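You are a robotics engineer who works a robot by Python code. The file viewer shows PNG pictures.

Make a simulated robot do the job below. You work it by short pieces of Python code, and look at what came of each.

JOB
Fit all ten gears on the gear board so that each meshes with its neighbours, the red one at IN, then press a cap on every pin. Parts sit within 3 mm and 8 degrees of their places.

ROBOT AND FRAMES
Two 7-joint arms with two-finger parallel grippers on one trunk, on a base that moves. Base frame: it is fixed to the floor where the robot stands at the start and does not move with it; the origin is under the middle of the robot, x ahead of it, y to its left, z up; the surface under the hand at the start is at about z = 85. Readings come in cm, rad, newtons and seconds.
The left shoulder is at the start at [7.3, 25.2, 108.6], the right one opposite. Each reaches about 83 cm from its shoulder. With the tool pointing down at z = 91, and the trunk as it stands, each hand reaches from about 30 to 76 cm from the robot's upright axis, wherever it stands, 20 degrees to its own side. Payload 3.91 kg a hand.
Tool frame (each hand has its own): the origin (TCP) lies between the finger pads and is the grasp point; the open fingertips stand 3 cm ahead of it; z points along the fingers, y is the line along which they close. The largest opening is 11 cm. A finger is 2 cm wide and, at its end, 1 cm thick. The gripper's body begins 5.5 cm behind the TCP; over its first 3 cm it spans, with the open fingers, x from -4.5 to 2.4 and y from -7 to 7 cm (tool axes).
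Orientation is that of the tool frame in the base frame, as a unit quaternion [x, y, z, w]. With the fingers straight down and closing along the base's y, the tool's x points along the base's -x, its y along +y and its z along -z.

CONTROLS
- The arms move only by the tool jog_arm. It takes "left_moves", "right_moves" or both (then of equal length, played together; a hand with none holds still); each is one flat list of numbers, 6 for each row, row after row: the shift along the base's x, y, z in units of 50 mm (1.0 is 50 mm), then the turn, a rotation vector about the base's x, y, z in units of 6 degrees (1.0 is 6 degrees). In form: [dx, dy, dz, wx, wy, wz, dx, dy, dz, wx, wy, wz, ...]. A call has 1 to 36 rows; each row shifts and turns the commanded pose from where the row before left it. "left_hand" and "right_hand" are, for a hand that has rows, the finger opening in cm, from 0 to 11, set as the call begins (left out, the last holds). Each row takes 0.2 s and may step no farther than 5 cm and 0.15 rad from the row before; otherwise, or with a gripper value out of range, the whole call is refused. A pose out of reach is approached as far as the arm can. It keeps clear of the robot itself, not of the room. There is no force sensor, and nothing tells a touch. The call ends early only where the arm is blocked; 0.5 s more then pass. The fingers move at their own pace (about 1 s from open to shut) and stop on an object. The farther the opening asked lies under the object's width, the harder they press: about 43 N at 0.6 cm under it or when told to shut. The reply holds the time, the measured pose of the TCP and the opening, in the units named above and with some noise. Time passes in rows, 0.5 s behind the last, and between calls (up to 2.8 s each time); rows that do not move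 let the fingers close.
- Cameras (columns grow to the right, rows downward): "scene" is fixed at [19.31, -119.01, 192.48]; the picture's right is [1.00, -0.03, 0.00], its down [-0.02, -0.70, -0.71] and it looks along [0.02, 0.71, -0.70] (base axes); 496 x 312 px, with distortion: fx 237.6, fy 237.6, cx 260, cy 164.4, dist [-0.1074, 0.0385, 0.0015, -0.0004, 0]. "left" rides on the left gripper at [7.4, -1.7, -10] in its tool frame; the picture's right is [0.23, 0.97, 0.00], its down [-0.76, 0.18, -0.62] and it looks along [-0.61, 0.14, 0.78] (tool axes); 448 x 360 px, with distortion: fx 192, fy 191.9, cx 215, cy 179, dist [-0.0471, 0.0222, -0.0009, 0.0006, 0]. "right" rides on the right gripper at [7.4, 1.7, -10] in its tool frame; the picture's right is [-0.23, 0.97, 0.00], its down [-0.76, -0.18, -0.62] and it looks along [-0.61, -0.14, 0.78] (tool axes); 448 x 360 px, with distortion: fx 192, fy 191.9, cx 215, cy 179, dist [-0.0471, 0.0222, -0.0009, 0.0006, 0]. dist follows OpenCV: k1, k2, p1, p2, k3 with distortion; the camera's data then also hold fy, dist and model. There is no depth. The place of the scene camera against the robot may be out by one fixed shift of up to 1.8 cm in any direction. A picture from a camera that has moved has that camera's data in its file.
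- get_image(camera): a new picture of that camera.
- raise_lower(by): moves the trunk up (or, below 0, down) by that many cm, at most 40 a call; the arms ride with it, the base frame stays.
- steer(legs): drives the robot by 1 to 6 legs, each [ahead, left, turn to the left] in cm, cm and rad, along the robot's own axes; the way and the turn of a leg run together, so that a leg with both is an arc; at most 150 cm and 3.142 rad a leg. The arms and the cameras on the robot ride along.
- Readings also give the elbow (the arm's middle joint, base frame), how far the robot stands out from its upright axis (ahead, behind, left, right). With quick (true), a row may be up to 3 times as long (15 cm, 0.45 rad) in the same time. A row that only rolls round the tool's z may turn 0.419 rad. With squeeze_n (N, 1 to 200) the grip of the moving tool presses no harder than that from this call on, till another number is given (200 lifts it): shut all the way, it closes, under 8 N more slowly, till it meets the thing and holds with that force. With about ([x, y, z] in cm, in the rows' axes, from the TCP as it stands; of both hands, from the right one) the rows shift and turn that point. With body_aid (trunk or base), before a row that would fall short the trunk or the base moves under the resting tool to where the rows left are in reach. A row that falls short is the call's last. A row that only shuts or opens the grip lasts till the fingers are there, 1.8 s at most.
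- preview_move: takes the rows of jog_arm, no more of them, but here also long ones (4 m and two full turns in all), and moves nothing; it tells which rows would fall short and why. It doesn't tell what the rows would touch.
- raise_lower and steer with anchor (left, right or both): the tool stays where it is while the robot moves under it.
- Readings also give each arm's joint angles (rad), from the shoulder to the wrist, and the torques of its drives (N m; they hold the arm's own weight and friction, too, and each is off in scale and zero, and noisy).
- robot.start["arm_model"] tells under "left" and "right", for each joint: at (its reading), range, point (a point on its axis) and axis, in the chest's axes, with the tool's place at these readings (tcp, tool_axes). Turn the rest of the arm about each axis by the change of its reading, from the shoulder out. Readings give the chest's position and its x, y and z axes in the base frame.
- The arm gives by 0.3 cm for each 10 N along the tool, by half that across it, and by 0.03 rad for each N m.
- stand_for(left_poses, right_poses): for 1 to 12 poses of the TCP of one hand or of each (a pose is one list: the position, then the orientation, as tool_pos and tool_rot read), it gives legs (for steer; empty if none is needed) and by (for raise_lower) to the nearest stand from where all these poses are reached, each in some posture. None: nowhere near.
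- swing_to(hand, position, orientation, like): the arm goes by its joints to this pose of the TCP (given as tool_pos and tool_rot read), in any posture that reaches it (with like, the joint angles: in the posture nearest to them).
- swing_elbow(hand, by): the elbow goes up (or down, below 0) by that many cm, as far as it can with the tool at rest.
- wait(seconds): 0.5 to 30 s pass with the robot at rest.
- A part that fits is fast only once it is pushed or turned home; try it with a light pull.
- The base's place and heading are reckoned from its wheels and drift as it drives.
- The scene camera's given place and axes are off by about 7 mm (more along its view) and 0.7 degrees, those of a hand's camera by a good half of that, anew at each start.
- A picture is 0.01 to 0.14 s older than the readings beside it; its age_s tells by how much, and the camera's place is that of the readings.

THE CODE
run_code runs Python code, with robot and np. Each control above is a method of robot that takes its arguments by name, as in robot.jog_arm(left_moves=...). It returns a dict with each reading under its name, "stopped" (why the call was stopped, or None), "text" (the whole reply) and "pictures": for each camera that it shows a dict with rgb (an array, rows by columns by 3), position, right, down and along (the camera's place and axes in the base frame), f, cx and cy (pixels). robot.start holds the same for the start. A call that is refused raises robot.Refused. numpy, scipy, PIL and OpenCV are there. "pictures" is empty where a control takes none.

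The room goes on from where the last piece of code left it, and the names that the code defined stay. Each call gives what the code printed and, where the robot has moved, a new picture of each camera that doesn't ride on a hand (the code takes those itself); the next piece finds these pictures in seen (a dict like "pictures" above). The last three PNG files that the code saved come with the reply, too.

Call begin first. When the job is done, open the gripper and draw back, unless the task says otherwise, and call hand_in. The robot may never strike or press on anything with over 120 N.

Request:
begin()

```text
The code runs in /workdir/runs/start0.
time: 0.0
left_tool_pos: [43.22, -1.14, 112.81]
left_tool_rot: [-0.001, 1.0, 0.0, 0.0]
left_grip_width: 11.01
left_joint angles: [2.356, 0.112, -1.154, 1.538, 1.829, -2.011, 1.538]
left_joint torques: [15.94, 1.63, 5.7, -2.41, 0.03, 0.24, 0.26]
left_elbow: [39.19, 26.21, 118.04]
right_tool_pos: [31.58, -42.67, 118.49]
right_tool_rot: [0.001, 1.0, 0.0, 0.001]
right_grip_width: 11.0
right_joint angles: [0.813, 2.068, 0.316, 1.929, 2.278, -1.906, 0.492]
right_joint torques: [5.6, 12.65, 5.3, -2.66, -0.12, 0.06, -0.08]
right_elbow: [5.72, -53.97, 125.51]
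trunk travel left (down, up): [-35.0, 16.4]
robot x, y, heading: [-0.33, -0.01, -0.001]
stands out: [48.5, 30.6, 33.0, 61.9]
chest position: [5.66, 0.05, 109.69]
chest axes: [[0.8595, 0.0, -0.5112], [0.0, 1.0, 0.0], [0.5112, 0.0, 0.8595]]
at 0 s; pictures: scene
```

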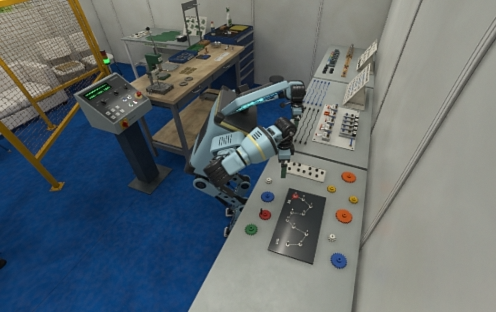

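```python
import numpy as np, cv2
from PIL import Image
print(robot.start.keys())
for k,v in robot.start.items():
    if k not in('pictures','text'): print(k, v)
def show(name,im,s=2):
    im=np.asarray(im)
    Image.fromarray(cv2.resize(im,None,fx=s,fy=s,interpolation=cv2.INTER_CUBIC)).save(name+'.png')
for c in ['scene','left','right']:
    r=robot.get_image(camera=c)
    p=r['pictures'][c]
    print({k:v for k,v in p.items() if k!='rgb'})
    show(c,p['rgb'],3 if c=='scene' else 2)
```

```text
dict_keys(['stopped', 'text', 'time', 'left_tool_pos', 'left_tool_rot', 'left_grip_width', 'left_joint angles', 'left_joint torques', 'left_elbow', 'right_tool_pos', 'right_tool_rot', 'right_grip_width', 'right_joint angles', 'right_joint torques', 'right_elbow', 'trunk travel left (down, up)', 'robot x, y, heading', 'stands out', 'chest position', 'chest axes', 'pictures', 'arm_model'])
stopped None
time 0.0
left_tool_pos [43.22, -1.14, 112.81]
left_tool_rot [-0.001, 1.0, 0.0, 0.0]
left_grip_width 11.01
left_joint angles [2.356, 0.112, -1.154, 1.538, 1.829, -2.011, 1.538]
left_joint torques [15.94, 1.63, 5.7, -2.41, 0.03, 0.24, 0.26]
left_elbow [39.19, 26.21, 118.04]
right_tool_pos [31.58, -42.67, 118.49]
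right_tool_rot [0.001, 1.0, 0.0, 0.001]
right_grip_width 11.0
right_joint angles [0.813, 2.068, 0.316, 1.929, 2.278, -1.906, 0.492]
right_joint torques [5.6, 12.65, 5.3, -2.66, -0.12, 0.06, -0.08]
right_elbow [5.72, -53.97, 125.51]
trunk travel left (down, up) [-35.0, 16.4]
robot x, y, heading [-0.33, -0.01, -0.001]
stands out [48.5, 30.6, 33.0, 61.9]
chest position [5.66, 0.05, 109.69]
chest axes [[0.8595, 0.0, -0.5112], [0.0, 1.0, 0.0], [0.5112, 0.0, 0.8595]]
arm_model {'left': {'at': [2.35637, 0.1124, -1.15419, 1.53816, 1.82928, -2.0101, 1.53764], 'range': [[-1.15192, 2.96706], [-0.40143, 2.56563], [-2.56563, 2.56563], [0.03491, 2.51327], [-2.86234, 2.86234], [-2.00713, 2.00713], [-3.00197, 3.00197]], 'point': [[2.0, 18.2, 0.0], [2.0, 25.2, 0.0], [9.01, 26.32, 7.02], [24.74, 26.2, 24.47], [24.99, 17.74, 30.29], [21.01, -1.16, 38.25], [23.82, -1.16, 33.53]], 'axis': [[0.0, -1.0, 0.0], [-0.7073, 0.0, 0.7069], [-0.7025, -0.1121, -0.7028], [0.6788, -0.4022, -0.6144], [0.1907, 0.9045, -0.3814], [-0.8591, -0.0342, -0.5107], [-0.511, 0.0, 0.8596]], 'slides': [False, False, False, False, False, False, False], 'tcp': [30.72, -1.16, 21.92], 'tool_axes': [[-0.8596, -0.001, -0.511], [-0.0008, 1.0, -0.0005], [0.511, 0.0, -0.8596]]}, 'right': {'at': [0.81367, 2.06856, 0.31625, 1.92789, 2.27731, -1.90555, 0.49288], 'range': [[-1.15192, 2.96706], [-0.40143, 2.56563], [-2.56563, 2.56563], [0.03491, 2.51327], [-2.86234, 2.86234], [-2.00713, 2.00713], [-3.00197, 3.00197]], 'point': [[2.0, -18.2, 0.0], [2.0, -25.2, 0.0], [-1.46, -33.97, 3.27], [-8.19, -54.0, 13.55], [-3.31, -51.92, 22.35], [8.11, -42.6, 37.15], [10.93, -42.6, 32.43]], 'axis': [[0.0, -1.0, 0.0], [-0.6868, 0.0, -0.7268], [-0.347, -0.8787, 0.3279], [-0.8206, 0.4537, 0.3474], [0.5467, 0.4463, 0.7084], [0.4062, -0.8812, 0.2417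], [0.512, 0.0004, -0.859]], 'slides': [False, False, False, False, False, False, False], 'tcp': [17.84, -42.59, 20.83], 'tool_axes': [[-0.859, 0.0005, -0.512], [0.0002, 1.0, 0.0005], [0.512, 0.0004, -0.859]]}}
{'position': array([  19.31, -119.01,  192.48]), 'right': array([ 0.9997, -0.0256,  0.    ]), 'down': array([-0.018 , -0.7033, -0.7106]), 'along': array([ 0.0182,  0.7104, -0.7035]), 'f': 237.6, 'cx': 260.0, 'cy': 164.4, 'fy': 237.6, 'dist': array([-0.1074,  0.0385,  0.0015, -0.0004,  0.    ]), 'model': 'radial', 'age_s': 0.058}
{'position': array([ 35.87,  -2.76, 122.71]), 'right': array([-0.2289,  0.9734, -0.001 ]), 'down': array([0.7612, 0.1797, 0.6232]), 'along': array([ 0.6068,  0.1419, -0.7821]), 'f': 192.0, 'cx': 215.0, 'cy': 179.0, 'fy': 191.9, 'dist': array([-0.0471,  0.0222, -0.0009,  0.0006,  0.    ]), 'model': 'radial', 'age_s': 0.024}
{'position': array([ 24.19, -40.92, 128.57]), 'right': array([ 0.2272,  0.9738, -0.001 ]), 'down': array([ 0.761 , -0.1769,  0.6241]), 'along': array([ 0.6076, -0.1426, -0.7813]), 'f': 192.0, 'cx': 215.0, 'cy': 179.0, 'fy': 191.9, 'dist': array([-0.0471,  0.0222, -0.0009,  0.0006,  0.    ]), 'model': 'radial', 'age_s': 0.023}
at 0 s; pictures: scene.png, left.png, right.png
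```

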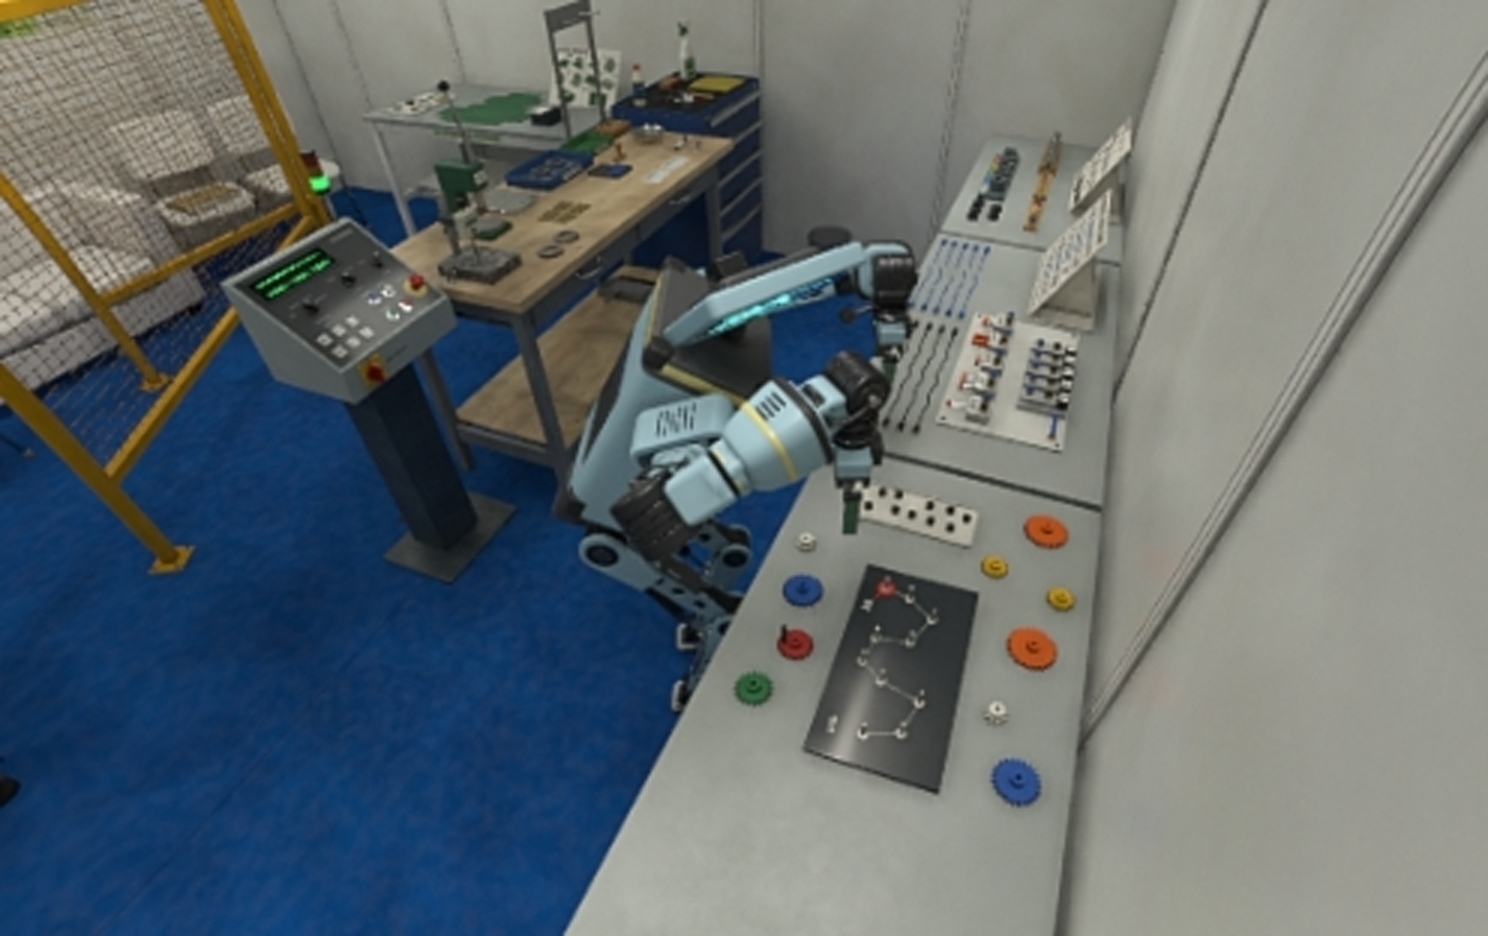

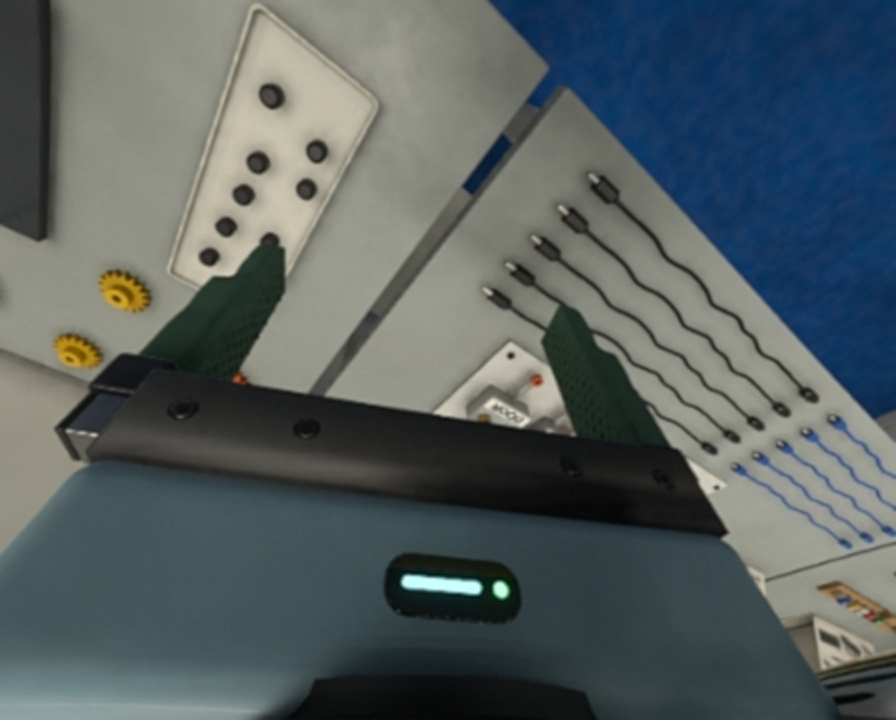

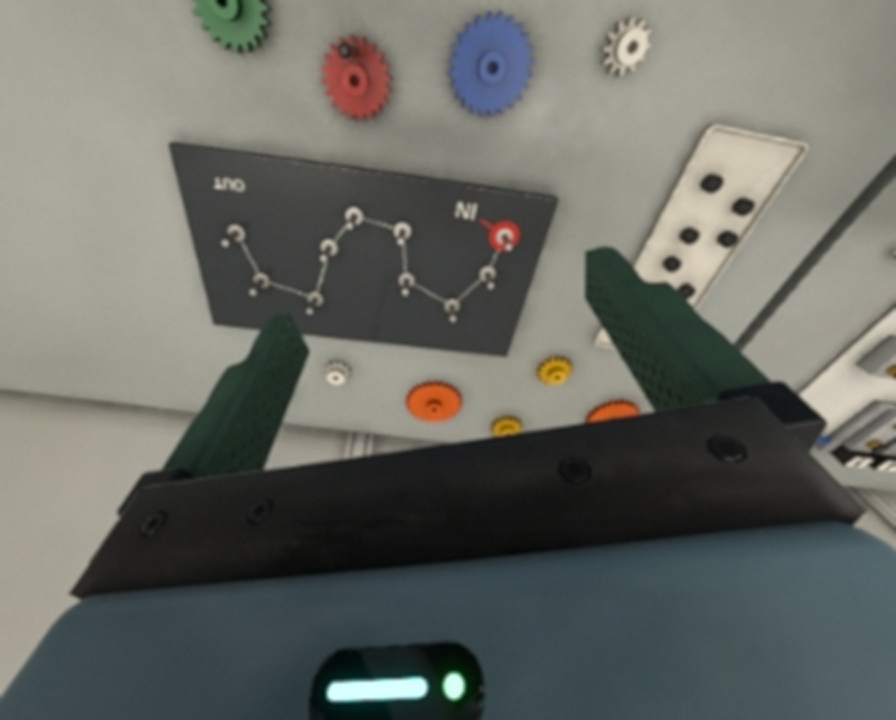

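```python
from scipy.spatial.transform import Rotation as Rot
from scipy.optimize import least_squares
def KD(p):
    return np.array([[p['f'],0,p['cx']],[0,p['fy'],p['cy']],[0,0,1.]]), np.array(p['dist'],float)
def Rcam(p):
    M=np.array([p['right'],p['down'],p['along']],float).T
    U,_,Vt=np.linalg.svd(M); return U@Vt
def ray(p,uv):
    K,D=KD(p)
    uv=np.asarray(uv,float).reshape(-1,1,2)
    n=cv2.undistortPointsIter(uv,K,D,None,None,(3,50,1e-9)).reshape(-1,2)
    d=np.c_[n,np.ones(len(n))]@Rcam(p).T
    return d/np.linalg.norm(d,axis=1,keepdims=True)
def onplane(p,uv,z):
    d=ray(p,uv); o=np.array(p['position'],float)
    return o+d*((z-o[2])/d[:,2])[:,None]
def proj(p,X):
    X=np.asarray(X,float).reshape(-1,3)
    c=(X-p['position'])@Rcam(p)
    x=c[:,0]/c[:,2]; y=c[:,1]/c[:,2]
    k1,k2,p1,p2,k3=p['dist']; r2=x*x+y*y
    f=1+k1*r2+k2*r2*r2+k3*r2**3
    xd=x*f+2*p1*x*y+p2*(r2+2*x*x); yd=y*f+p1*(r2+2*y*y)+2*p2*x*y
    return np.c_[p['f']*xd+p['cx'],p['fy']*yd+p['cy']]
np.set_printoptions(precision=2,suppress=True,linewidth=150)
S0=robot.get_image(camera='scene')['pictures']['scene']
R0=robot.get_image(camera='right')['pictures']['right']
L0=robot.get_image(camera='left')['pictures']['left']
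sc=dict(white1=(806,541),blue1=(802,590),red=(795,644),green=(753,688),orange1=(1046,531),yellow1=(994,567),yellow2=(1060,598),orange2=(1032,648),white2=(995,712),blue2=(1016,781),
 b1=(868,565),b2=(978,592),b3=(938,790),b4=(805,748),IN=(886,589),OUT=(863,733),tr1=(980,510),tr2=(972,546),e1=(565,935),e2=(815,470),w1=(1058,935),w2=(1102,510))
for k,v in sc.items(): print(k,onplane(S0,(np.array(v)+.5)/3-.5,85.5))
rc=dict(white1=(627,46),blue1=(491,64),red=(357,78),yellow1=(555,371),orange2=(434,400),white2=(337,372),b1=(556,197),b2=(507,354),b3=(214,323),b4=(171,143),IN=(505,235),OUT=(236,233))
for k,v in rc.items(): print(k,onplane(R0,(np.array(v)+.5)/2-.5,85.5))
def rectify(p,x0,x1,y0,y1,z,s=20):
    # top view: up = +x, left = +y
    xs=np.arange(x1,x0,-1/s); ys=np.arange(y1,y0,-1/s)
    X,Y=np.meshgrid(xs,ys,indexing='ij')
    P=np.stack([X,Y,np.full_like(X,z)],-1).reshape(-1,3)
    uv=proj(p,P).reshape(len(xs),len(ys),2).astype(np.float32)
    return cv2.remap(np.asarray(p['rgb']),uv[...,0],uv[...,1],cv2.INTER_CUBIC)
Image.fromarray(rectify(S0,0,100,-100,30,85.5,8)).save('top.png')
```

```text
white1 [[ 26.74 -24.42  85.5 ]]
blue1 [[ 25.37 -36.69  85.5 ]]
red [[ 23.59 -48.62  85.5 ]]
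green [[ 16.18 -57.2   85.5 ]]
orange1 [[ 76.31 -23.09  85.5 ]]
yellow1 [[ 63.14 -32.22  85.5 ]]
yellow2 [[ 74.08 -40.16  85.5 ]]
orange2 [[ 65.69 -50.92  85.5 ]]
white2 [[ 56.15 -63.02  85.5 ]]
blue2 [[ 56.81 -74.87  85.5 ]]
b1 [[ 38.48 -30.96  85.5 ]]
b2 [[ 58.64 -38.18  85.5 ]]
b3 [[ 44.41 -75.72  85.5 ]]
b4 [[ 24.42 -68.16  85.5 ]]
IN [[ 41.24 -36.9   85.5 ]]
OUT [[ 33.87 -65.88  85.5 ]]
tr1 [[ 63.82 -16.76  85.5 ]]
tr2 [[ 59.95 -26.68  85.5 ]]
e1 [[ -9.2  -94.65  85.5 ]]
e2 [[29.78 -3.58 85.5 ]]
w1 [[ 57.42 -96.63  85.5 ]]
w2 [[ 90.38 -17.45  85.5 ]]
white1 [[ 27.27 -23.91  85.5 ]]
blue1 [[ 25.85 -35.77  85.5 ]]
red [[ 24.07 -47.88  85.5 ]]
yellow1 [[ 64.17 -31.37  85.5 ]]
orange2 [[ 65.95 -50.14  85.5 ]]
white2 [[ 57.05 -62.87  85.5 ]]
b1 [[ 38.97 -30.47  85.5 ]]
b2 [[ 59.35 -37.98  85.5 ]]
b3 [[ 45.06 -75.98  85.5 ]]
b4 [[ 24.69 -67.97  85.5 ]]
IN [[ 41.96 -36.34  85.5 ]]
OUT [[ 34.59 -66.42  85.5 ]]
at 0 s; pictures: top.png
```

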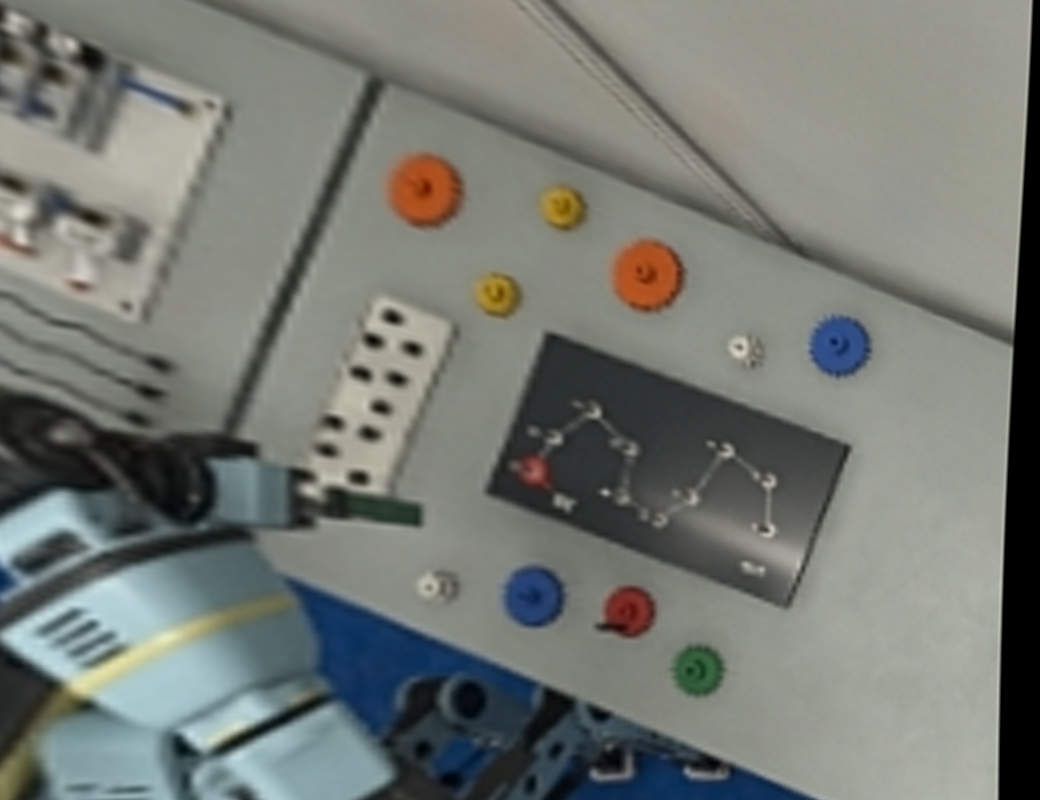

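```python
import time
YAW=-0.395
def down(yaw,tilt=0):
    # tool down; yaw about base z; tilt: about tool y (positive => camera looks more straight down)
    return Rot.from_euler('z',yaw)*Rot.from_quat([0,1,0,0])*Rot.from_euler('y',tilt)
print(down(0,0.66).apply([-0.61,-0.14,0.78]))
pts=dict(white1=(27,-24),green=(16.5,-57),orange1=(76.5,-22.5),yellow2=(74.5,-39.5),blue2=(57.3,-74.5),cap=(62,-15),cap2=(42,-14),b=(45,-65))
poses=[[x,y,89.5]+list(down(YAW).as_quat()) for x,y in pts.values()]
r=robot.stand_for(right_poses=poses); print(r['text'])
for k,p in zip(pts,poses):
    r=robot.stand_for(right_poses=[p]); print(k,r['text'])
```

```text
[ 0.   -0.14 -0.99]
legs: None
by: None
white1 legs: [[-7.5, 0.0, 0.0]]
by: 0.0
green legs: []
by: 0.0
orange1 legs: [[0.0, -7.5, 0.0], [0.0, 0.0, 1.047]]
by: 0.0
yellow2 legs: [[7.5, -15.0, 0.0], [0.0, 0.0, 0.262]]
by: 0.0
blue2 legs: [[7.5, -22.5, 0.0]]
by: 0.0
cap legs: [[0.0, 0.0, 0.262]]
by: 0.0
cap2 legs: []
by: 0.0
b legs: [[0.0, -7.5, 0.0]]
by: 0.0
at 0 s; pictures: scene
```

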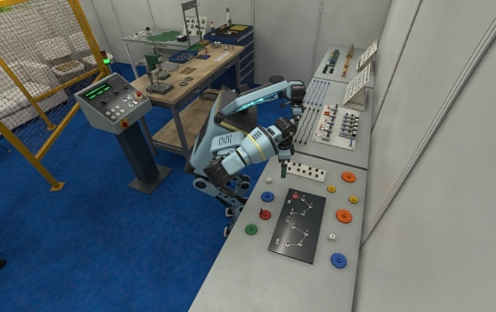

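```python
ST={}
def upd(r):
    global ST
    if 'right_tool_pos' in r: ST=r
    return r
def state():
    return upd(robot.get_image(camera='right'))
def pose(h='right',r=None):
    r=r or ST
    return np.array(r[h+'_tool_pos'],float),Rot.from_quat(r[h+'_tool_rot'])
def mkrows(dp,dR,step=2.5,astep=0.1,n=None):
    rv=dR.as_rotvec()
    n=n or int(max(1,np.ceil(np.linalg.norm(dp)/step),np.ceil(np.linalg.norm(rv)/astep)))
    return [list(np.r_[np.array(dp)/5/n,rv/np.radians(6)/n])]*n
def jog(rows,h='right',grip=None,**kw):
    out=None
    for i in range(0,len(rows),36):
        a={h+'_moves':[float(x) for row in rows[i:i+36] for x in row]}
        if grip is not None: a[h+'_hand']=float(grip)
        out=upd(robot.jog_arm(**a,**kw))
        if out['stopped']:
            print('STOPPED:',out['stopped']); break
    return out
def prev(pos,rot,h='right'):
    p,R=pose(h)
    rows=mkrows(np.array(pos)-p,rot*R.inv(),4.5,0.14)
    return robot.preview_move(**{h+'_moves':[float(x) for row in rows for x in row]})['text']
def goto(pos,rot=None,h='right',grip=None,step=2.5,astep=0.1,**kw):
    p,R=pose(h)
    if rot is None: rot=R
    r=jog(mkrows(np.array(pos)-p,rot*R.inv(),step,astep),h,grip,**kw)
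    p,R=pose(h)
    e=np.array(pos)-p; er=(rot*R.inv()).as_rotvec()
    if np.linalg.norm(e)>0.3 or np.linalg.norm(er)>0.02: print('goto err',e,er)
    return r
A=[]
for i in range(6):
    r=state(); A.append(np.r_[r['right_tool_pos'],r['right_tool_rot'],r['right_grip_width'],r['pictures']['right']['position'],r['time']])
np.set_printoptions(precision=3)
print(np.array(A))
print(prev((45,-50,105),down(YAW,0.66)))
print(prev((45,-50,105),down(YAW,0.3)))
```

```text
Traceback (most recent call last):
  File "code4", line 39, in <module>
    r=state(); A.append(np.r_[r['right_tool_pos'],r['right_tool_rot'],r['right_grip_width'],r['pictures']['right']['position'],r['time']])
                              ~^^^^^^^^^^^^^^^^^^
KeyError: 'right_tool_pos'
at 0 s; pictures: none, as the robot has not moved
```

```python
r=robot.get_image(camera='right'); print(r.keys(), r['text'])
def state(s=0.5):
    return upd(robot.wait(seconds=s))
A=[]
for i in range(6):
    r=state(); pp=robot.get_image(camera='right')['pictures']['right']; A.append(np.r_[r['right_tool_pos'],r['right_tool_rot'],r['right_grip_width'],pp['position'],pp['along'],r['time']])
np.set_printoptions(precision=4)
print(np.array(A))
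print(prev((45,-50,105),down(YAW,0.66)))
print(prev((45,-50,105),down(YAW,0.3)))
```

```text
dict_keys(['stopped', 'text', 'taken', 'pictures']) taken
[[ 31.58   -42.67   118.49     0.001    1.       0.       0.001   11.      24.19   -40.91   128.57     0.6077  -0.1425  -0.7813   0.5   ]
 [ 31.58   -42.67   118.49     0.001    1.       0.       0.001   11.      24.19   -40.91   128.57     0.6076  -0.1426  -0.7813   1.    ]
 [ 31.58   -42.67   118.49     0.001    1.       0.       0.001   11.      24.19   -40.91   128.57     0.6076  -0.1426  -0.7813   1.5   ]
 [ 31.58   -42.67   118.49     0.001    1.       0.       0.001   11.      24.19   -40.92   128.57     0.6076  -0.1425  -0.7813   2.    ]
 [ 31.58   -42.67   118.49     0.001    1.       0.       0.001   11.      24.19   -40.92   128.57     0.6076  -0.1425  -0.7813   2.5   ]
 [ 31.58   -42.67   118.49     0.001    1.       0.       0.001   11.      24.19   -40.92   128.57     0.6076  -0.1425  -0.7813   3.1   ]]
every row is in reach
every row is in reach
at 3 s; pictures: scene
```

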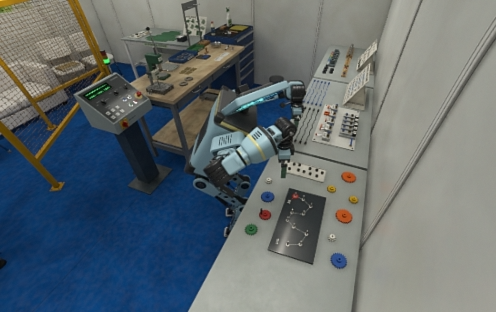

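```python
import pickle
VIEWS=[]
def snap(name=None,h='right',s=2,n=1,keep=True):
    p=robot.get_image(camera=h)['pictures'][h]
    p=dict(p); p['position']=np.array(p['position'],float)
    p['tool']=pose(h); p['grip']=ST[h+'_grip_width']; p['base']=ST['robot x, y, heading']; p['h']=h
    if keep: VIEWS.append(p); p['id']=len(VIEWS)-1
    if name: show(name,p['rgb'][::-1,::-1],s)
    return p
r=goto((36,-48,108),down(YAW,0.45))
print(r['text'])
v=snap('v',s=3)
```

```text
time: 4.7
left_tool_pos: [43.24, -1.14, 112.81]
left_tool_rot: [-0.001, 1.0, 0.0, 0.0]
left_grip_width: 11.01
left_joint angles: [2.356, 0.112, -1.154, 1.538, 1.829, -2.011, 1.538]
left_joint torques: [16.21, 1.75, 6.12, -2.21, 0.07, 0.21, 0.26]
left_elbow: [39.19, 26.21, 118.04]
right_tool_pos: [36.04, -48.14, 107.97]
right_tool_rot: [0.191, 0.955, 0.045, -0.221]
right_grip_width: 11.0
right_joint angles: [0.396, 2.173, 0.084, 1.658, 2.389, -1.845, 0.532]
right_joint torques: [10.48, 13.93, 5.48, -2.2, 0.03, -0.2, -0.03]
right_elbow: [12.85, -52.43, 127.12]
right joints allow a turn about the tool's z of: [2.793, -3.665]
trunk travel left (down, up): [-35.0, 16.4]
robot x, y, heading: [-0.33, -0.01, -0.001]
stands out: [48.9, 30.6, 33.0, 59.8]
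chest position: [5.68, 0.05, 109.68]
chest axes: [[0.8593, -0.0001, -0.5114], [0.0001, 1.0, 0.0], [0.5114, 0.0, 0.8593]]
at 5 s; pictures: scene, v.png
```

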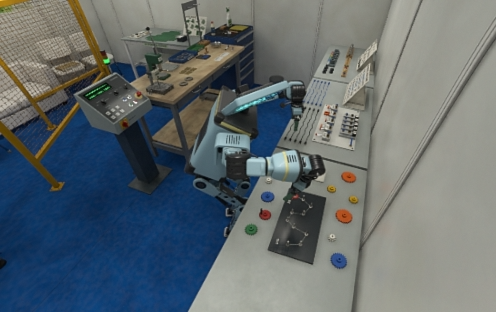

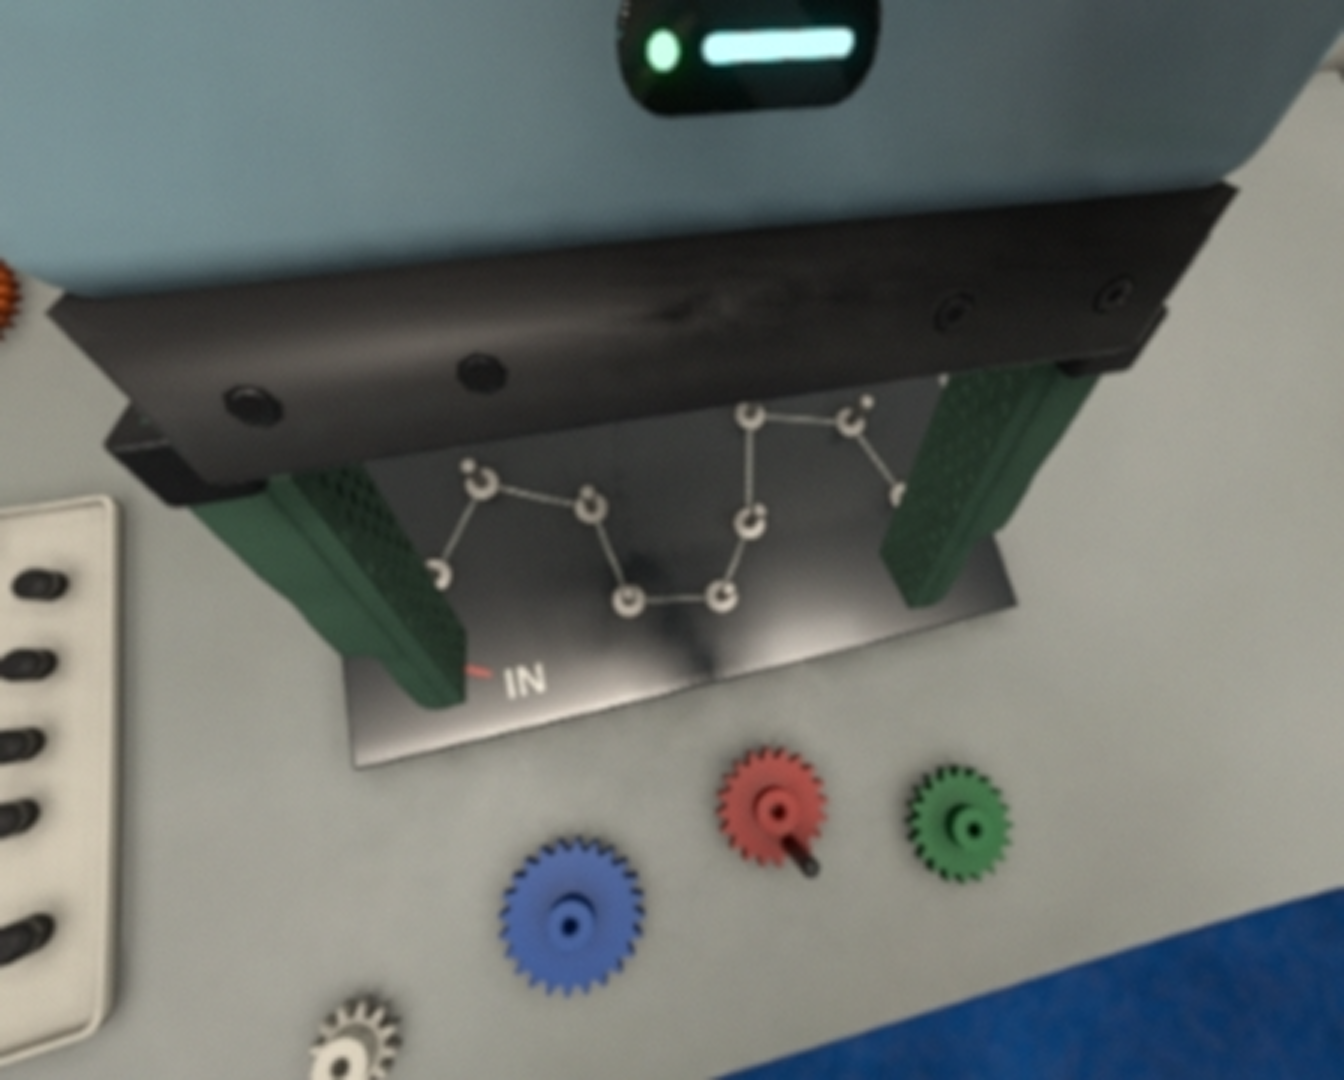

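```python
show('s',seen['scene']['rgb'][100:280,150:330],6)
tgt=(25,42,112); R=Rot.from_euler('z',-1.2)*down(0,0.1)
print(prev(tgt,R,'left'))
```

```text
left hand would fall short: row 9, 10, 11 (row 9: joint 1, 6 at its end (1 is at the shoulder); short by 1.7 cm and 0.035 rad; another posture of the arm reaches the last pose; with body_aid the robot looks for a place from which the rows are in reach)
at 5 s; pictures: scene, s.png
```

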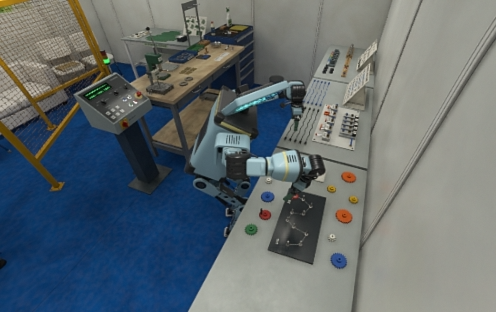

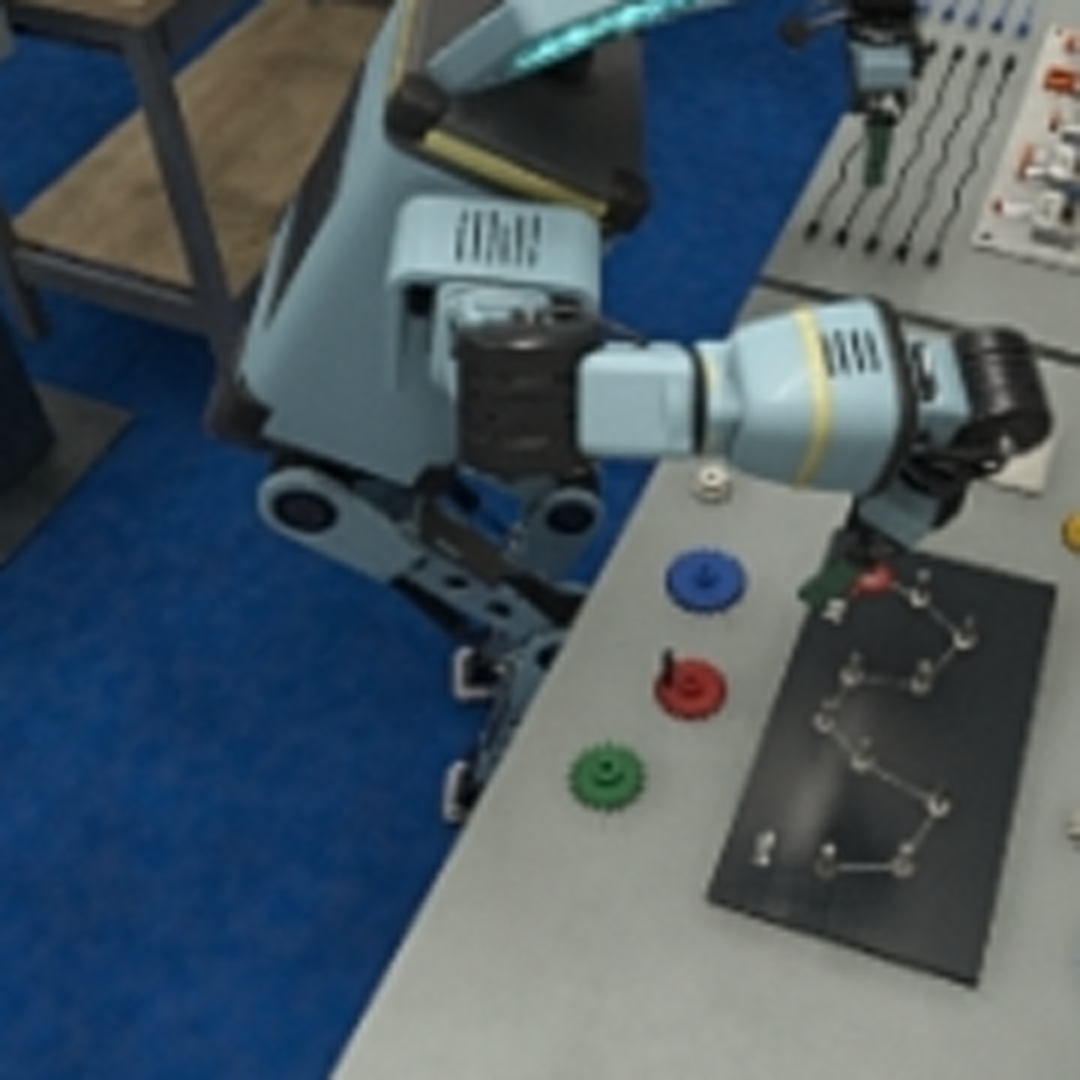

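```python
for tgt,R in [((35,42,112),down(-0.6,0.1)),((32,48,112),down(-0.9,0.0)),((35,35,115),down(0,0.0)),((35,50,115),down(-1.0,0.0)),((30,55,112),down(-1.3,0.0))]:
    print(tgt,prev(tgt,R,'left'))
```

```text
(35, 42, 112) left hand would fall short: row 9, 10 (row 9: joint 1, 6 at its end (1 is at the shoulder); short by 1.2 cm and 0.017 rad; another posture of the arm reaches the last pose; with body_aid the robot looks for a place from which the rows are in reach)
(32, 48, 112) left hand would fall short: row 10, 11, 12 (row 10: joint 1, 6 at its end (1 is at the shoulder); short by 2.1 cm and 0.035 rad; another posture of the arm reaches the last pose; with body_aid the robot looks for a place from which the rows are in reach)
(35, 35, 115) every row is in reach
(35, 50, 115) left hand would fall short: row 10, 11, 12 (row 10: joint 1, 6 at its end (1 is at the shoulder); short by 4.2 cm and 0.087 rad; another posture of the arm reaches the last pose; with body_aid the robot looks for a place from which the rows are in reach)
(30, 55, 112) left hand would fall short: row 9, 10, 11, 12, 13 (row 9: joint 1, 6 at its end (1 is at the shoulder); short by 0.4 cm and 0.0 rad; another posture of the arm reaches the last pose; with body_aid the robot looks for a place from which the rows are in reach)
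at 5 s; pictures: scene
```

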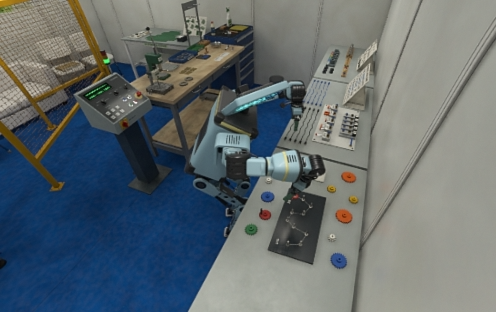

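```python
r=goto((35,33,115),down(0,0),'left')
print(r['text'])
for R in [Rot.from_euler('x',-0.5)*down(0,0.5),Rot.from_euler('x',-0.3)*down(0,0.8),down(0,0.8)]:
    print(prev((35,33,115),R,'left'))
v=snap('v','left',keep=False)
```

```text
time: 8.2
left_tool_pos: [34.9, 32.99, 115.11]
left_tool_rot: [0.0, 1.0, -0.001, 0.0]
left_grip_width: 11.01
left_joint angles: [2.857, 1.173, -1.578, 2.053, 2.19, -2.014, 1.023]
left_joint torques: [8.65, -7.42, 4.29, -3.92, -0.05, 0.13, 0.28]
left_elbow: [18.83, 54.62, 119.31]
right_tool_pos: [36.02, -48.02, 108.04]
right_tool_rot: [0.19, 0.956, 0.046, -0.22]
right_grip_width: 11.0
right_joint angles: [0.396, 2.183, 0.073, 1.658, 2.396, -1.836, 0.524]
right_joint torques: [10.43, 14.61, 5.75, -2.53, 0.13, -0.26, -0.04]
right_elbow: [12.92, -52.29, 127.25]
left joints allow a turn about the tool's z of: [4.014, -1.92]
trunk travel left (down, up): [-35.0, 16.4]
robot x, y, heading: [-0.33, -0.01, -0.001]
stands out: [48.9, 30.6, 61.5, 59.7]
chest position: [5.65, 0.05, 109.71]
chest axes: [[0.8596, 0.0, -0.5109], [0.0001, 1.0, 0.0], [0.5109, -0.0001, 0.8596]]
every row is in reach
left hand would fall short: row 3, 4, 5, 6, 7 (row 3: joint 1, 6 at its end (1 is at the shoulder); short by 0.1 cm and 0.087 rad; another posture of the arm reaches the last pose; with body_aid the robot looks for a place from which the rows are in reach)
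left hand would fall short: row 2, 3, 4, 5, 6 (row 2: joint 1, 6 at its end (1 is at the shoulder); short by 0.1 cm and 0.122 rad; the last pose is in reach with the trunk moved by 5.0 cm; with body_aid the robot looks for a place from which the rows are in reach)
at 8 s; pictures: scene, v.png
```

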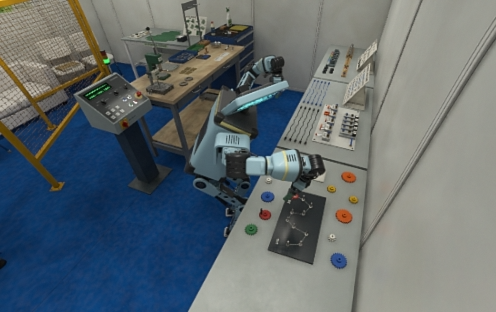

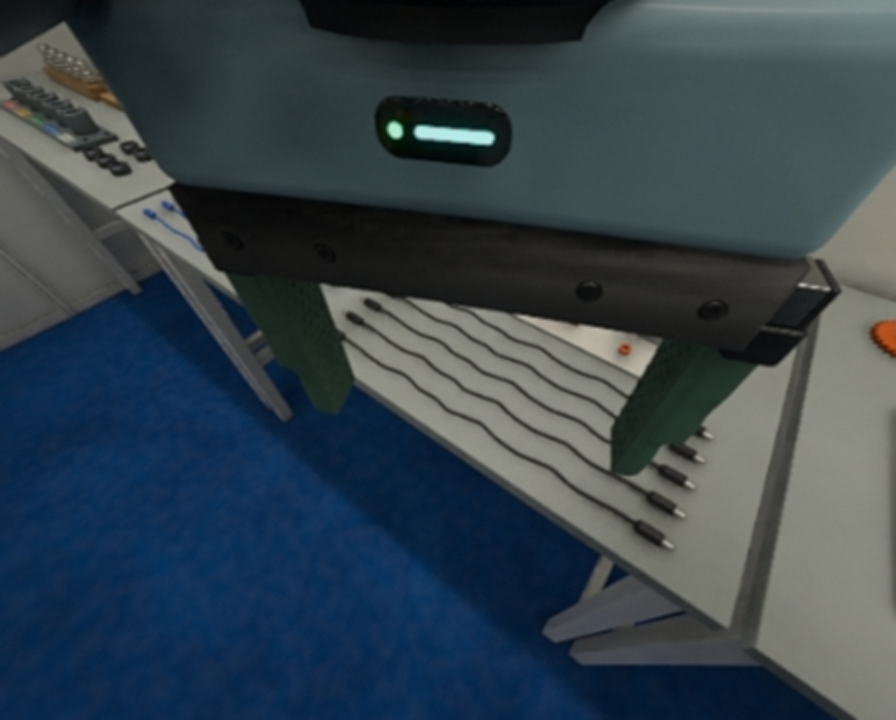

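```python
print(onplane(v,[(447-550/2,359-635/2),(447-575/2,359-655/2)],0))
print(onplane(v,[(447-755/2,359-645/2),(447-400/2,359-410/2),(447-890/2,359-712/2)],85))
r=goto((35,33,115),Rot.from_euler('x',-0.5)*down(0,0.5),'left')
v=snap('v','left',keep=False)
```

```text
[[38.1363  9.5827  0.    ]
 [35.2562  2.7544  0.    ]]
[[34.1764  7.1682 85.    ]
 [49.4116 44.2684 85.    ]
 [32.4232 -1.6471 85.    ]]
at 10 s; pictures: scene, v.png
```

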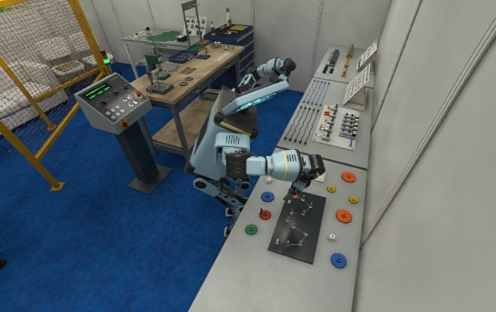

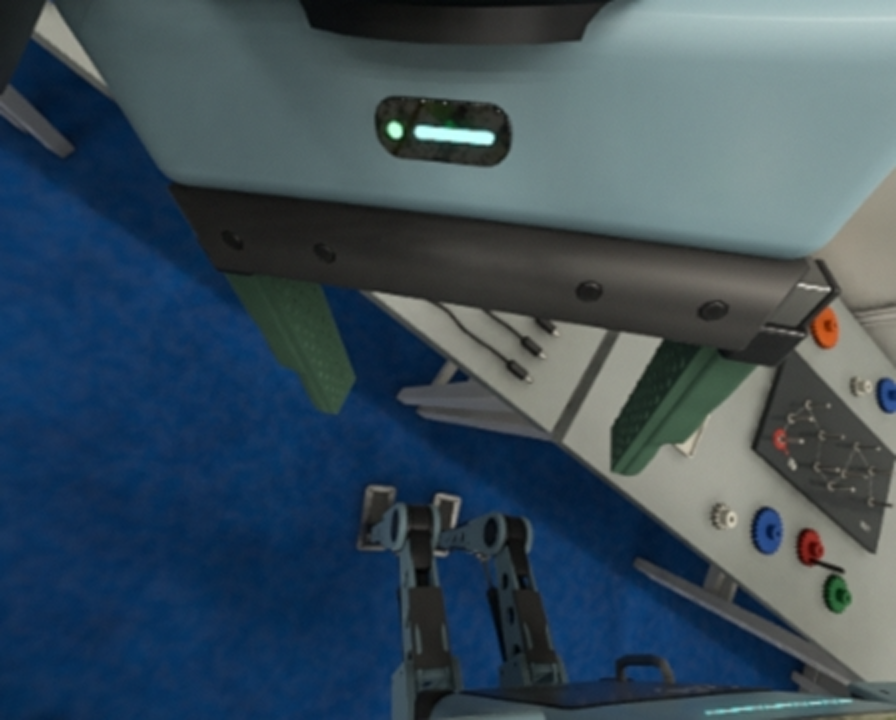

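```python
print('leg',onplane(v,[(447-640/2,359-565/2)],0),'feet',onplane(v,[(447-380/2,359-487/2),(447-447/2,359-494/2)],0),'knee',onplane(v,[(447-415/2,359-505/2),(447-505/2,359-515/2)],40))
AM=robot.start['arm_model']
def fk(q,h='right'):
    m=AM[h]; R=np.eye(3); t=np.zeros(3); J=[]
    for i in range(7):
        a=np.array(m['axis'][i]); a=a/np.linalg.norm(a); p=np.array(m['point'][i])
        Ri=Rot.from_rotvec(a*(q[i]-m['at'][i])).as_matrix()
        J.append((R@a,R@p+t))
        t=R@(p-Ri@p)+t; R=R@Ri
    return R@np.array(m['tcp'])+t, R@np.array(m['tool_axes']).T, J
def chest(r=None):
    r=r or ST
    return np.array(r['chest position']),np.array(r['chest axes']).T
cp,cR=chest(); p,R,_=fk(ST['right_joint angles']); print(cp+cR@p,ST['right_tool_pos'])
def ik(pos,rot,cp,cR,q0,h='right'):
    rg=np.array(AM[h]['range']); pt=cR.T@(np.array(pos)-cp); Rt=cR.T@rot.as_matrix()
    q=np.clip(q0,rg[:,0]+.01,rg[:,1]-.01)
    for it in range(60):
        p,R,J=fk(q,h)
        e=np.r_[pt-p,20*Rot.from_matrix(Rt@R.T).as_rotvec()]
        Jm=np.array([np.r_[np.cross(a,p-o),20*a] for a,o in J]).T
        mid=rg.mean(1); half=(rg[:,1]-rg[:,0])/2
        g=-((q-mid)/half)**7/half*0.3
        Jp=Jm.T@np.linalg.inv(Jm@Jm.T+0.5*np.eye(6))
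        dq=Jp@e+(np.eye(7)-Jp@Jm)@g*(it<50)
        q=np.clip(q+dq*min(1,0.3/np.abs(dq).max()),rg[:,0],rg[:,1])
    return q,np.linalg.norm(e),np.min(np.minimum(q-rg[:,0],rg[:,1]-q))
print('     ',*['%5d'%y for y in range(20,-61,-10)])
for x in range(80,19,-5):
    row=[]
    for y in range(20,-61,-10):
        q,e,m=ik((x,y,90),down(0),cp,cR,np.array(ST['right_joint angles']))
        row.append('%5.2f'%m if e<0.1 else '    -')
    print('%5d'%x,*row)
```

```text
leg [[ -10.5926 -104.9522    0.    ]] feet [[  8.2433  10.2754   0.    ]
 [  8.7472 -12.864    0.    ]] knee [[ 13.221   10.1588  40.    ]
 [ 13.2197 -13.1573  40.    ]]
[ 36.1107 -48.0882 107.8766] [36.02, -48.02, 108.03]
         20    10     0   -10   -20   -30   -40   -50   -60
   80     -     -     -     -     -     -     -     -     -
   75     -     -     -     -     -     -     -     -     -
   70     -     -     -     -     -     -     -     -     -
   65     -     -     -     -     -  0.00  0.10  0.10     -
   60     -     -     -     -     -  0.13  0.24  0.29  0.23
   55     -     -     -     -  0.06  0.23  0.35  0.42  0.43
   50     -     -     -     -  0.14  0.31  0.43  0.52  0.56
   45     -     -     -     -  0.20  0.38  0.51  0.61  0.68
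   40     -     -     -     -  0.24  0.26  0.37  0.57  0.69
   35     -     -     -     -  0.09  0.09  0.20  0.41  0.66
   30     -     -     -     -     -     -  0.05  0.28  0.55
   25     -     -     -     -     -     -     -  0.17  0.43
   20     -     -     -     -     -     -     -  0.08  0.31
at 10 s; pictures: none, as the robot has not moved
```

```python
rg=np.array(AM['right']['range'])
rng=np.random.default_rng(0)
for pos in [(50,-10,90),(65,-25,90),(35,-20,90),(50,-30,90)]:
    print(pos)
    print('  cur',ik(pos,down(0),cp,cR,np.array(ST['right_joint angles'])))
    sol=[ik(pos,down(0),cp,cR,rng.uniform(rg[:,0],rg[:,1])) for i in range(14)]
    for q,e,m in sorted([s for s in sol if s[1]<0.1],key=lambda s:-s[2])[:5]:
        p,R,J=fk(q); print('  ',q.round(2),round(m,2),(cp+cR@J[3][1]).round(0))
```

```text
(50, -10, 90)
  cur (array([-0.8848,  2.5656,  1.3911,  1.7724,  1.6802, -1.4383,  1.2654]), np.float64(4.121405183975329), np.float64(0.0))
   [ 2.18  0.49 -1.65  1.76 -1.52  1.52 -1.87] 0.49 [ 38. -38. 111.]
(65, -25, 90)
  cur (array([-0.9033,  2.5656,  1.3209,  1.1096,  1.7569, -1.4581,  0.5715]), np.float64(3.6592294224347195), np.float64(0.0))
   [ 2.24  0.51 -1.82  1.1  -1.38  1.46 -2.58] 0.43 [ 38. -39. 112.]
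   [ 2.05  0.52 -1.45  1.1  -1.65  1.63 -2.57] 0.38 [ 38. -39. 107.]
   [ 1.95  0.5  -1.25  1.1   1.33 -1.73  0.56] 0.28 [ 38. -39. 105.]
   [ 1.71  0.34 -0.67  1.1   0.83 -1.99  0.42] 0.02 [ 38. -35.  98.]
(35, -20, 90)
  cur (array([-0.5206,  2.2922,  1.021 ,  2.4244,  1.6861, -1.2274,  1.4623]), np.float64(1.5355063872412628e-14), np.float64(0.08891107834581558))
   [-0.5   2.3   0.99  2.42 -1.45  1.21 -1.68] 0.09 [ 29. -48. 120.]
   [-0.6   2.26  1.11  2.42  1.67 -1.29  1.47] 0.09 [ 29. -49. 117.]
   [-0.5   2.3   1.    2.42  1.69 -1.21  1.46] 0.09 [ 29. -48. 120.]
   [ 2.26  0.93 -1.73  2.42  1.61 -1.48  1.48] 0.09 [ 29. -50. 112.]
(50, -30, 90)
  cur (array([-0.5177,  2.2524,  0.8955,  1.8671,  1.8131, -1.2412,  0.8283]), np.float64(2.504324878449976e-14), np.float64(0.31325201327630214))
   [ 2.26  0.99 -1.76  1.87 -1.51  1.49 -2.27] 0.52 [ 28. -51. 111.]
   [ 2.25  0.99 -1.74  1.87  1.63 -1.5   0.87] 0.51 [ 28. -51. 111.]
   [ 2.24  0.99 -1.74  1.87  1.63 -1.5   0.87] 0.51 [ 28. -51. 111.]
   [ 2.04  0.99 -1.47  1.87  1.55 -1.62  0.87] 0.39 [ 28. -52. 108.]
   [ 1.96  0.99 -1.37  1.87  1.52 -1.67  0.87] 0.34 [ 28. -51. 106.]
at 10 s; pictures: none, as the robot has not moved
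```

```python
QB=np.array([2.25,0.99,-1.74,1.87,1.63,-1.5,0.87])
for z,tl in [(90,0),(102,0),(102,0.5)]:
  print('z',z,tl,*['%5d'%y for y in range(20,-61,-10)])
  for x in range(80,19,-5):
    row=[]
    for y in range(20,-61,-10):
        q,e,m=ik((x,y,z),down(0,tl),cp,cR,QB)
        row.append('%5.2f'%m if e<0.1 else '    -')
    print('%6d'%x,*row)
```

```text
z 90 0    20    10     0   -10   -20   -30   -40   -50   -60
    80     -     -     -     -     -     -     -     -     -
    75     -     -     -     -     -     -     -     -     -
    70     -     -     -     -  0.46  0.45  0.15     -     -
    65     -     -  0.27  0.49  0.49  0.48  0.47  0.45     -
    60     -  0.06  0.45  0.51  0.50  0.49  0.47  0.46  0.45
    55     -  0.23  0.52  0.52  0.51  0.49  0.47  0.45  0.45
    50     -  0.31  0.54  0.53  0.51  0.48  0.45  0.44  0.44
    45  0.01  0.35  0.55  0.54  0.45  0.45  0.44  0.43  0.43
    40  0.04  0.35  0.57  0.37  0.26  0.26  0.37  0.43  0.43
    35  0.04  0.34  0.43  0.21  0.09  0.09  0.20  0.41  0.45
    30  0.02  0.30  0.29  0.06     -     -  0.05  0.28  0.50
    25     -  0.24  0.18     -     -     -     -  0.17  0.49
    20     -  0.16  0.09     -     -     -     -  0.08  0.34
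z 102 0    20    10     0   -10   -20   -30   -40   -50   -60
    80     -     -     -     -     -     -     -     -     -
    75     -     -     -     -     -     -     -     -     -
    70     -     -     -     -  0.26  0.26     -     -     -
    65     -     -  0.14  0.33  0.33  0.32  0.29  0.25     -
    60     -     -  0.35  0.37  0.35  0.32  0.29  0.27  0.15
    55     -  0.20  0.39  0.38  0.35  0.31  0.27  0.23  0.23
    50     -  0.29  0.40  0.39  0.35  0.29  0.23  0.19  0.18
    45     -  0.34  0.42  0.40  0.34  0.27  0.19  0.13  0.12
    40  0.03  0.36  0.43  0.40  0.34  0.24  0.15  0.09  0.07
    35  0.05  0.35  0.44  0.29  0.18  0.18  0.11  0.09  0.09
    30  0.03  0.33  0.38  0.15  0.03  0.02  0.10  0.24  0.30
    25  0.00  0.28  0.27  0.03     -     -  0.02  0.25  0.41
    20     -  0.22  0.18     -     -     -     -  0.17  0.28
z 102 0.5    20    10     0   -10   -20   -30   -40   -50   -60
    80     -     -     -     -     -     -     -     -     -
    75     -     -     -     -     -     -     -     -     -
    70     -     -     -     -     -     -     -     -     -
    65     -     -     -     -     -     -     -     -     -
    60     -     -     -     -     -     -     -     -     -
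    55     -     -  0.01  0.08  0.08  0.04     -     -     -
    50     -  0.03  0.15  0.17  0.14  0.08  0.01     -     -
    45     -  0.18  0.23  0.22  0.17  0.09  0.00     -     -
    40     -  0.27  0.30  0.27  0.20  0.09     -     -     -
    35  0.01  0.34  0.35  0.32  0.23  0.09     -     -     -
    30  0.04  0.35  0.41  0.37  0.27  0.09     -     -     -
    25  0.04  0.34  0.45  0.24  0.12  0.09     -  0.22  0.29
    20  0.02  0.30  0.33  0.10     -     -     -  0.28  0.28
at 10 s; pictures: none, as the robot has not moved
```

```python
goto((35,30,113),down(0,0),'left')
goto((36,-45,113),down(YAW,0.1))
r=upd(robot.steer(legs=[[0,0,-0.40],[0,-12,0]])); print(r['text'])
```

```text
time: 16.2
left_tool_pos: [39.2, 3.14, 113.04]
left_tool_rot: [0.193, 0.981, 0.0, -0.001]
left_grip_width: 11.01
left_joint angles: [2.765, 1.133, -1.517, 2.115, 2.183, -1.957, 1.115]
left_joint torques: [9.51, -5.65, 4.15, -4.44, 0.0, 0.2, 0.25]
left_elbow: [35.34, 31.03, 118.97]
right_tool_pos: [11.38, -66.51, 112.84]
right_tool_rot: [0.382, 0.923, 0.019, -0.047]
right_grip_width: 11.0
right_joint angles: [0.668, 2.213, 0.094, 1.847, 2.309, -1.686, 0.674]
right_joint torques: [7.9, 13.43, 5.89, -2.83, -0.01, -0.02, -0.09]
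right_elbow: [-17.29, -61.91, 128.85]
trunk travel left (down, up): [-34.9, 16.5]
robot x, y, heading: [-4.44, -11.05, -0.394]
stands out: [42.7, 30.6, 60.6, 59.5]
chest position: [0.43, -13.43, 109.53]
chest axes: [[0.7942, -0.3275, -0.5119], [0.3822, 0.9241, 0.0018], [0.4724, -0.197, 0.8591]]
at 16 s; pictures: scene
```

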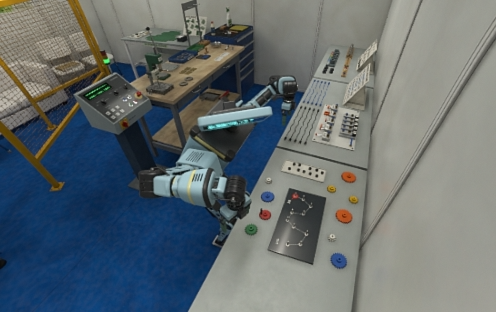

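```python
YAW=-0.394
NV=np.array([np.cos(YAW),np.sin(YAW),0]); TV=np.array([-np.sin(YAW),np.cos(YAW),0]); ZV=np.array([0,0,1.])
def T(n,t,z): return n*NV+t*TV+z*ZV
def toT(p): p=np.asarray(p); return np.stack([p@NV,p@TV,p@ZV],-1)
cp,cR=chest()
tg=T(42,-30,108)
q,e,m=ik(tg,down(YAW,0),cp,cR,QB); print(q,e,m)
r=upd(robot.swing_to(hand='right',position=list(tg),orientation=list(down(YAW,0).as_quat()),like=list(q))); print(r['text'])
v=snap('v',s=2)
```

```text
[ 2.5703  0.7537 -1.5366  1.9868  2.0257 -1.7491  1.2819] 1.837678755810007e-14 0.2580580608317311
time: 20.7
left_tool_pos: [39.32, 3.21, 113.04]
left_tool_rot: [0.193, 0.981, -0.001, -0.001]
left_grip_width: 11.01
left_joint angles: [2.777, 1.131, -1.518, 2.11, 2.189, -1.958, 1.115]
left_joint torques: [9.09, -6.02, 3.97, -3.93, -0.05, 0.26, 0.24]
left_elbow: [35.09, 30.7, 118.96]
right_tool_pos: [27.24, -43.9, 107.9]
right_tool_rot: [0.196, 0.981, -0.001, 0.0]
right_grip_width: 11.0
right_joint angles: [2.527, 0.757, -1.471, 1.991, 2.011, -1.789, 1.3]
right_joint torques: [15.38, -0.93, 6.35, -1.25, -0.14, 0.06, -0.12]
right_elbow: [6.78, -65.71, 118.69]
trunk travel left (down, up): [-34.9, 16.5]
robot x, y, heading: [-4.46, -11.08, -0.394]
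stands out: [46.4, 30.7, 60.8, 52.5]
chest position: [0.57, -13.35, 109.29]
chest axes: [[0.7924, -0.3279, -0.5144], [0.3823, 0.924, -0.0001], [0.4753, -0.1965, 0.8576]]
at 21 s; pictures: scene, v.png
```

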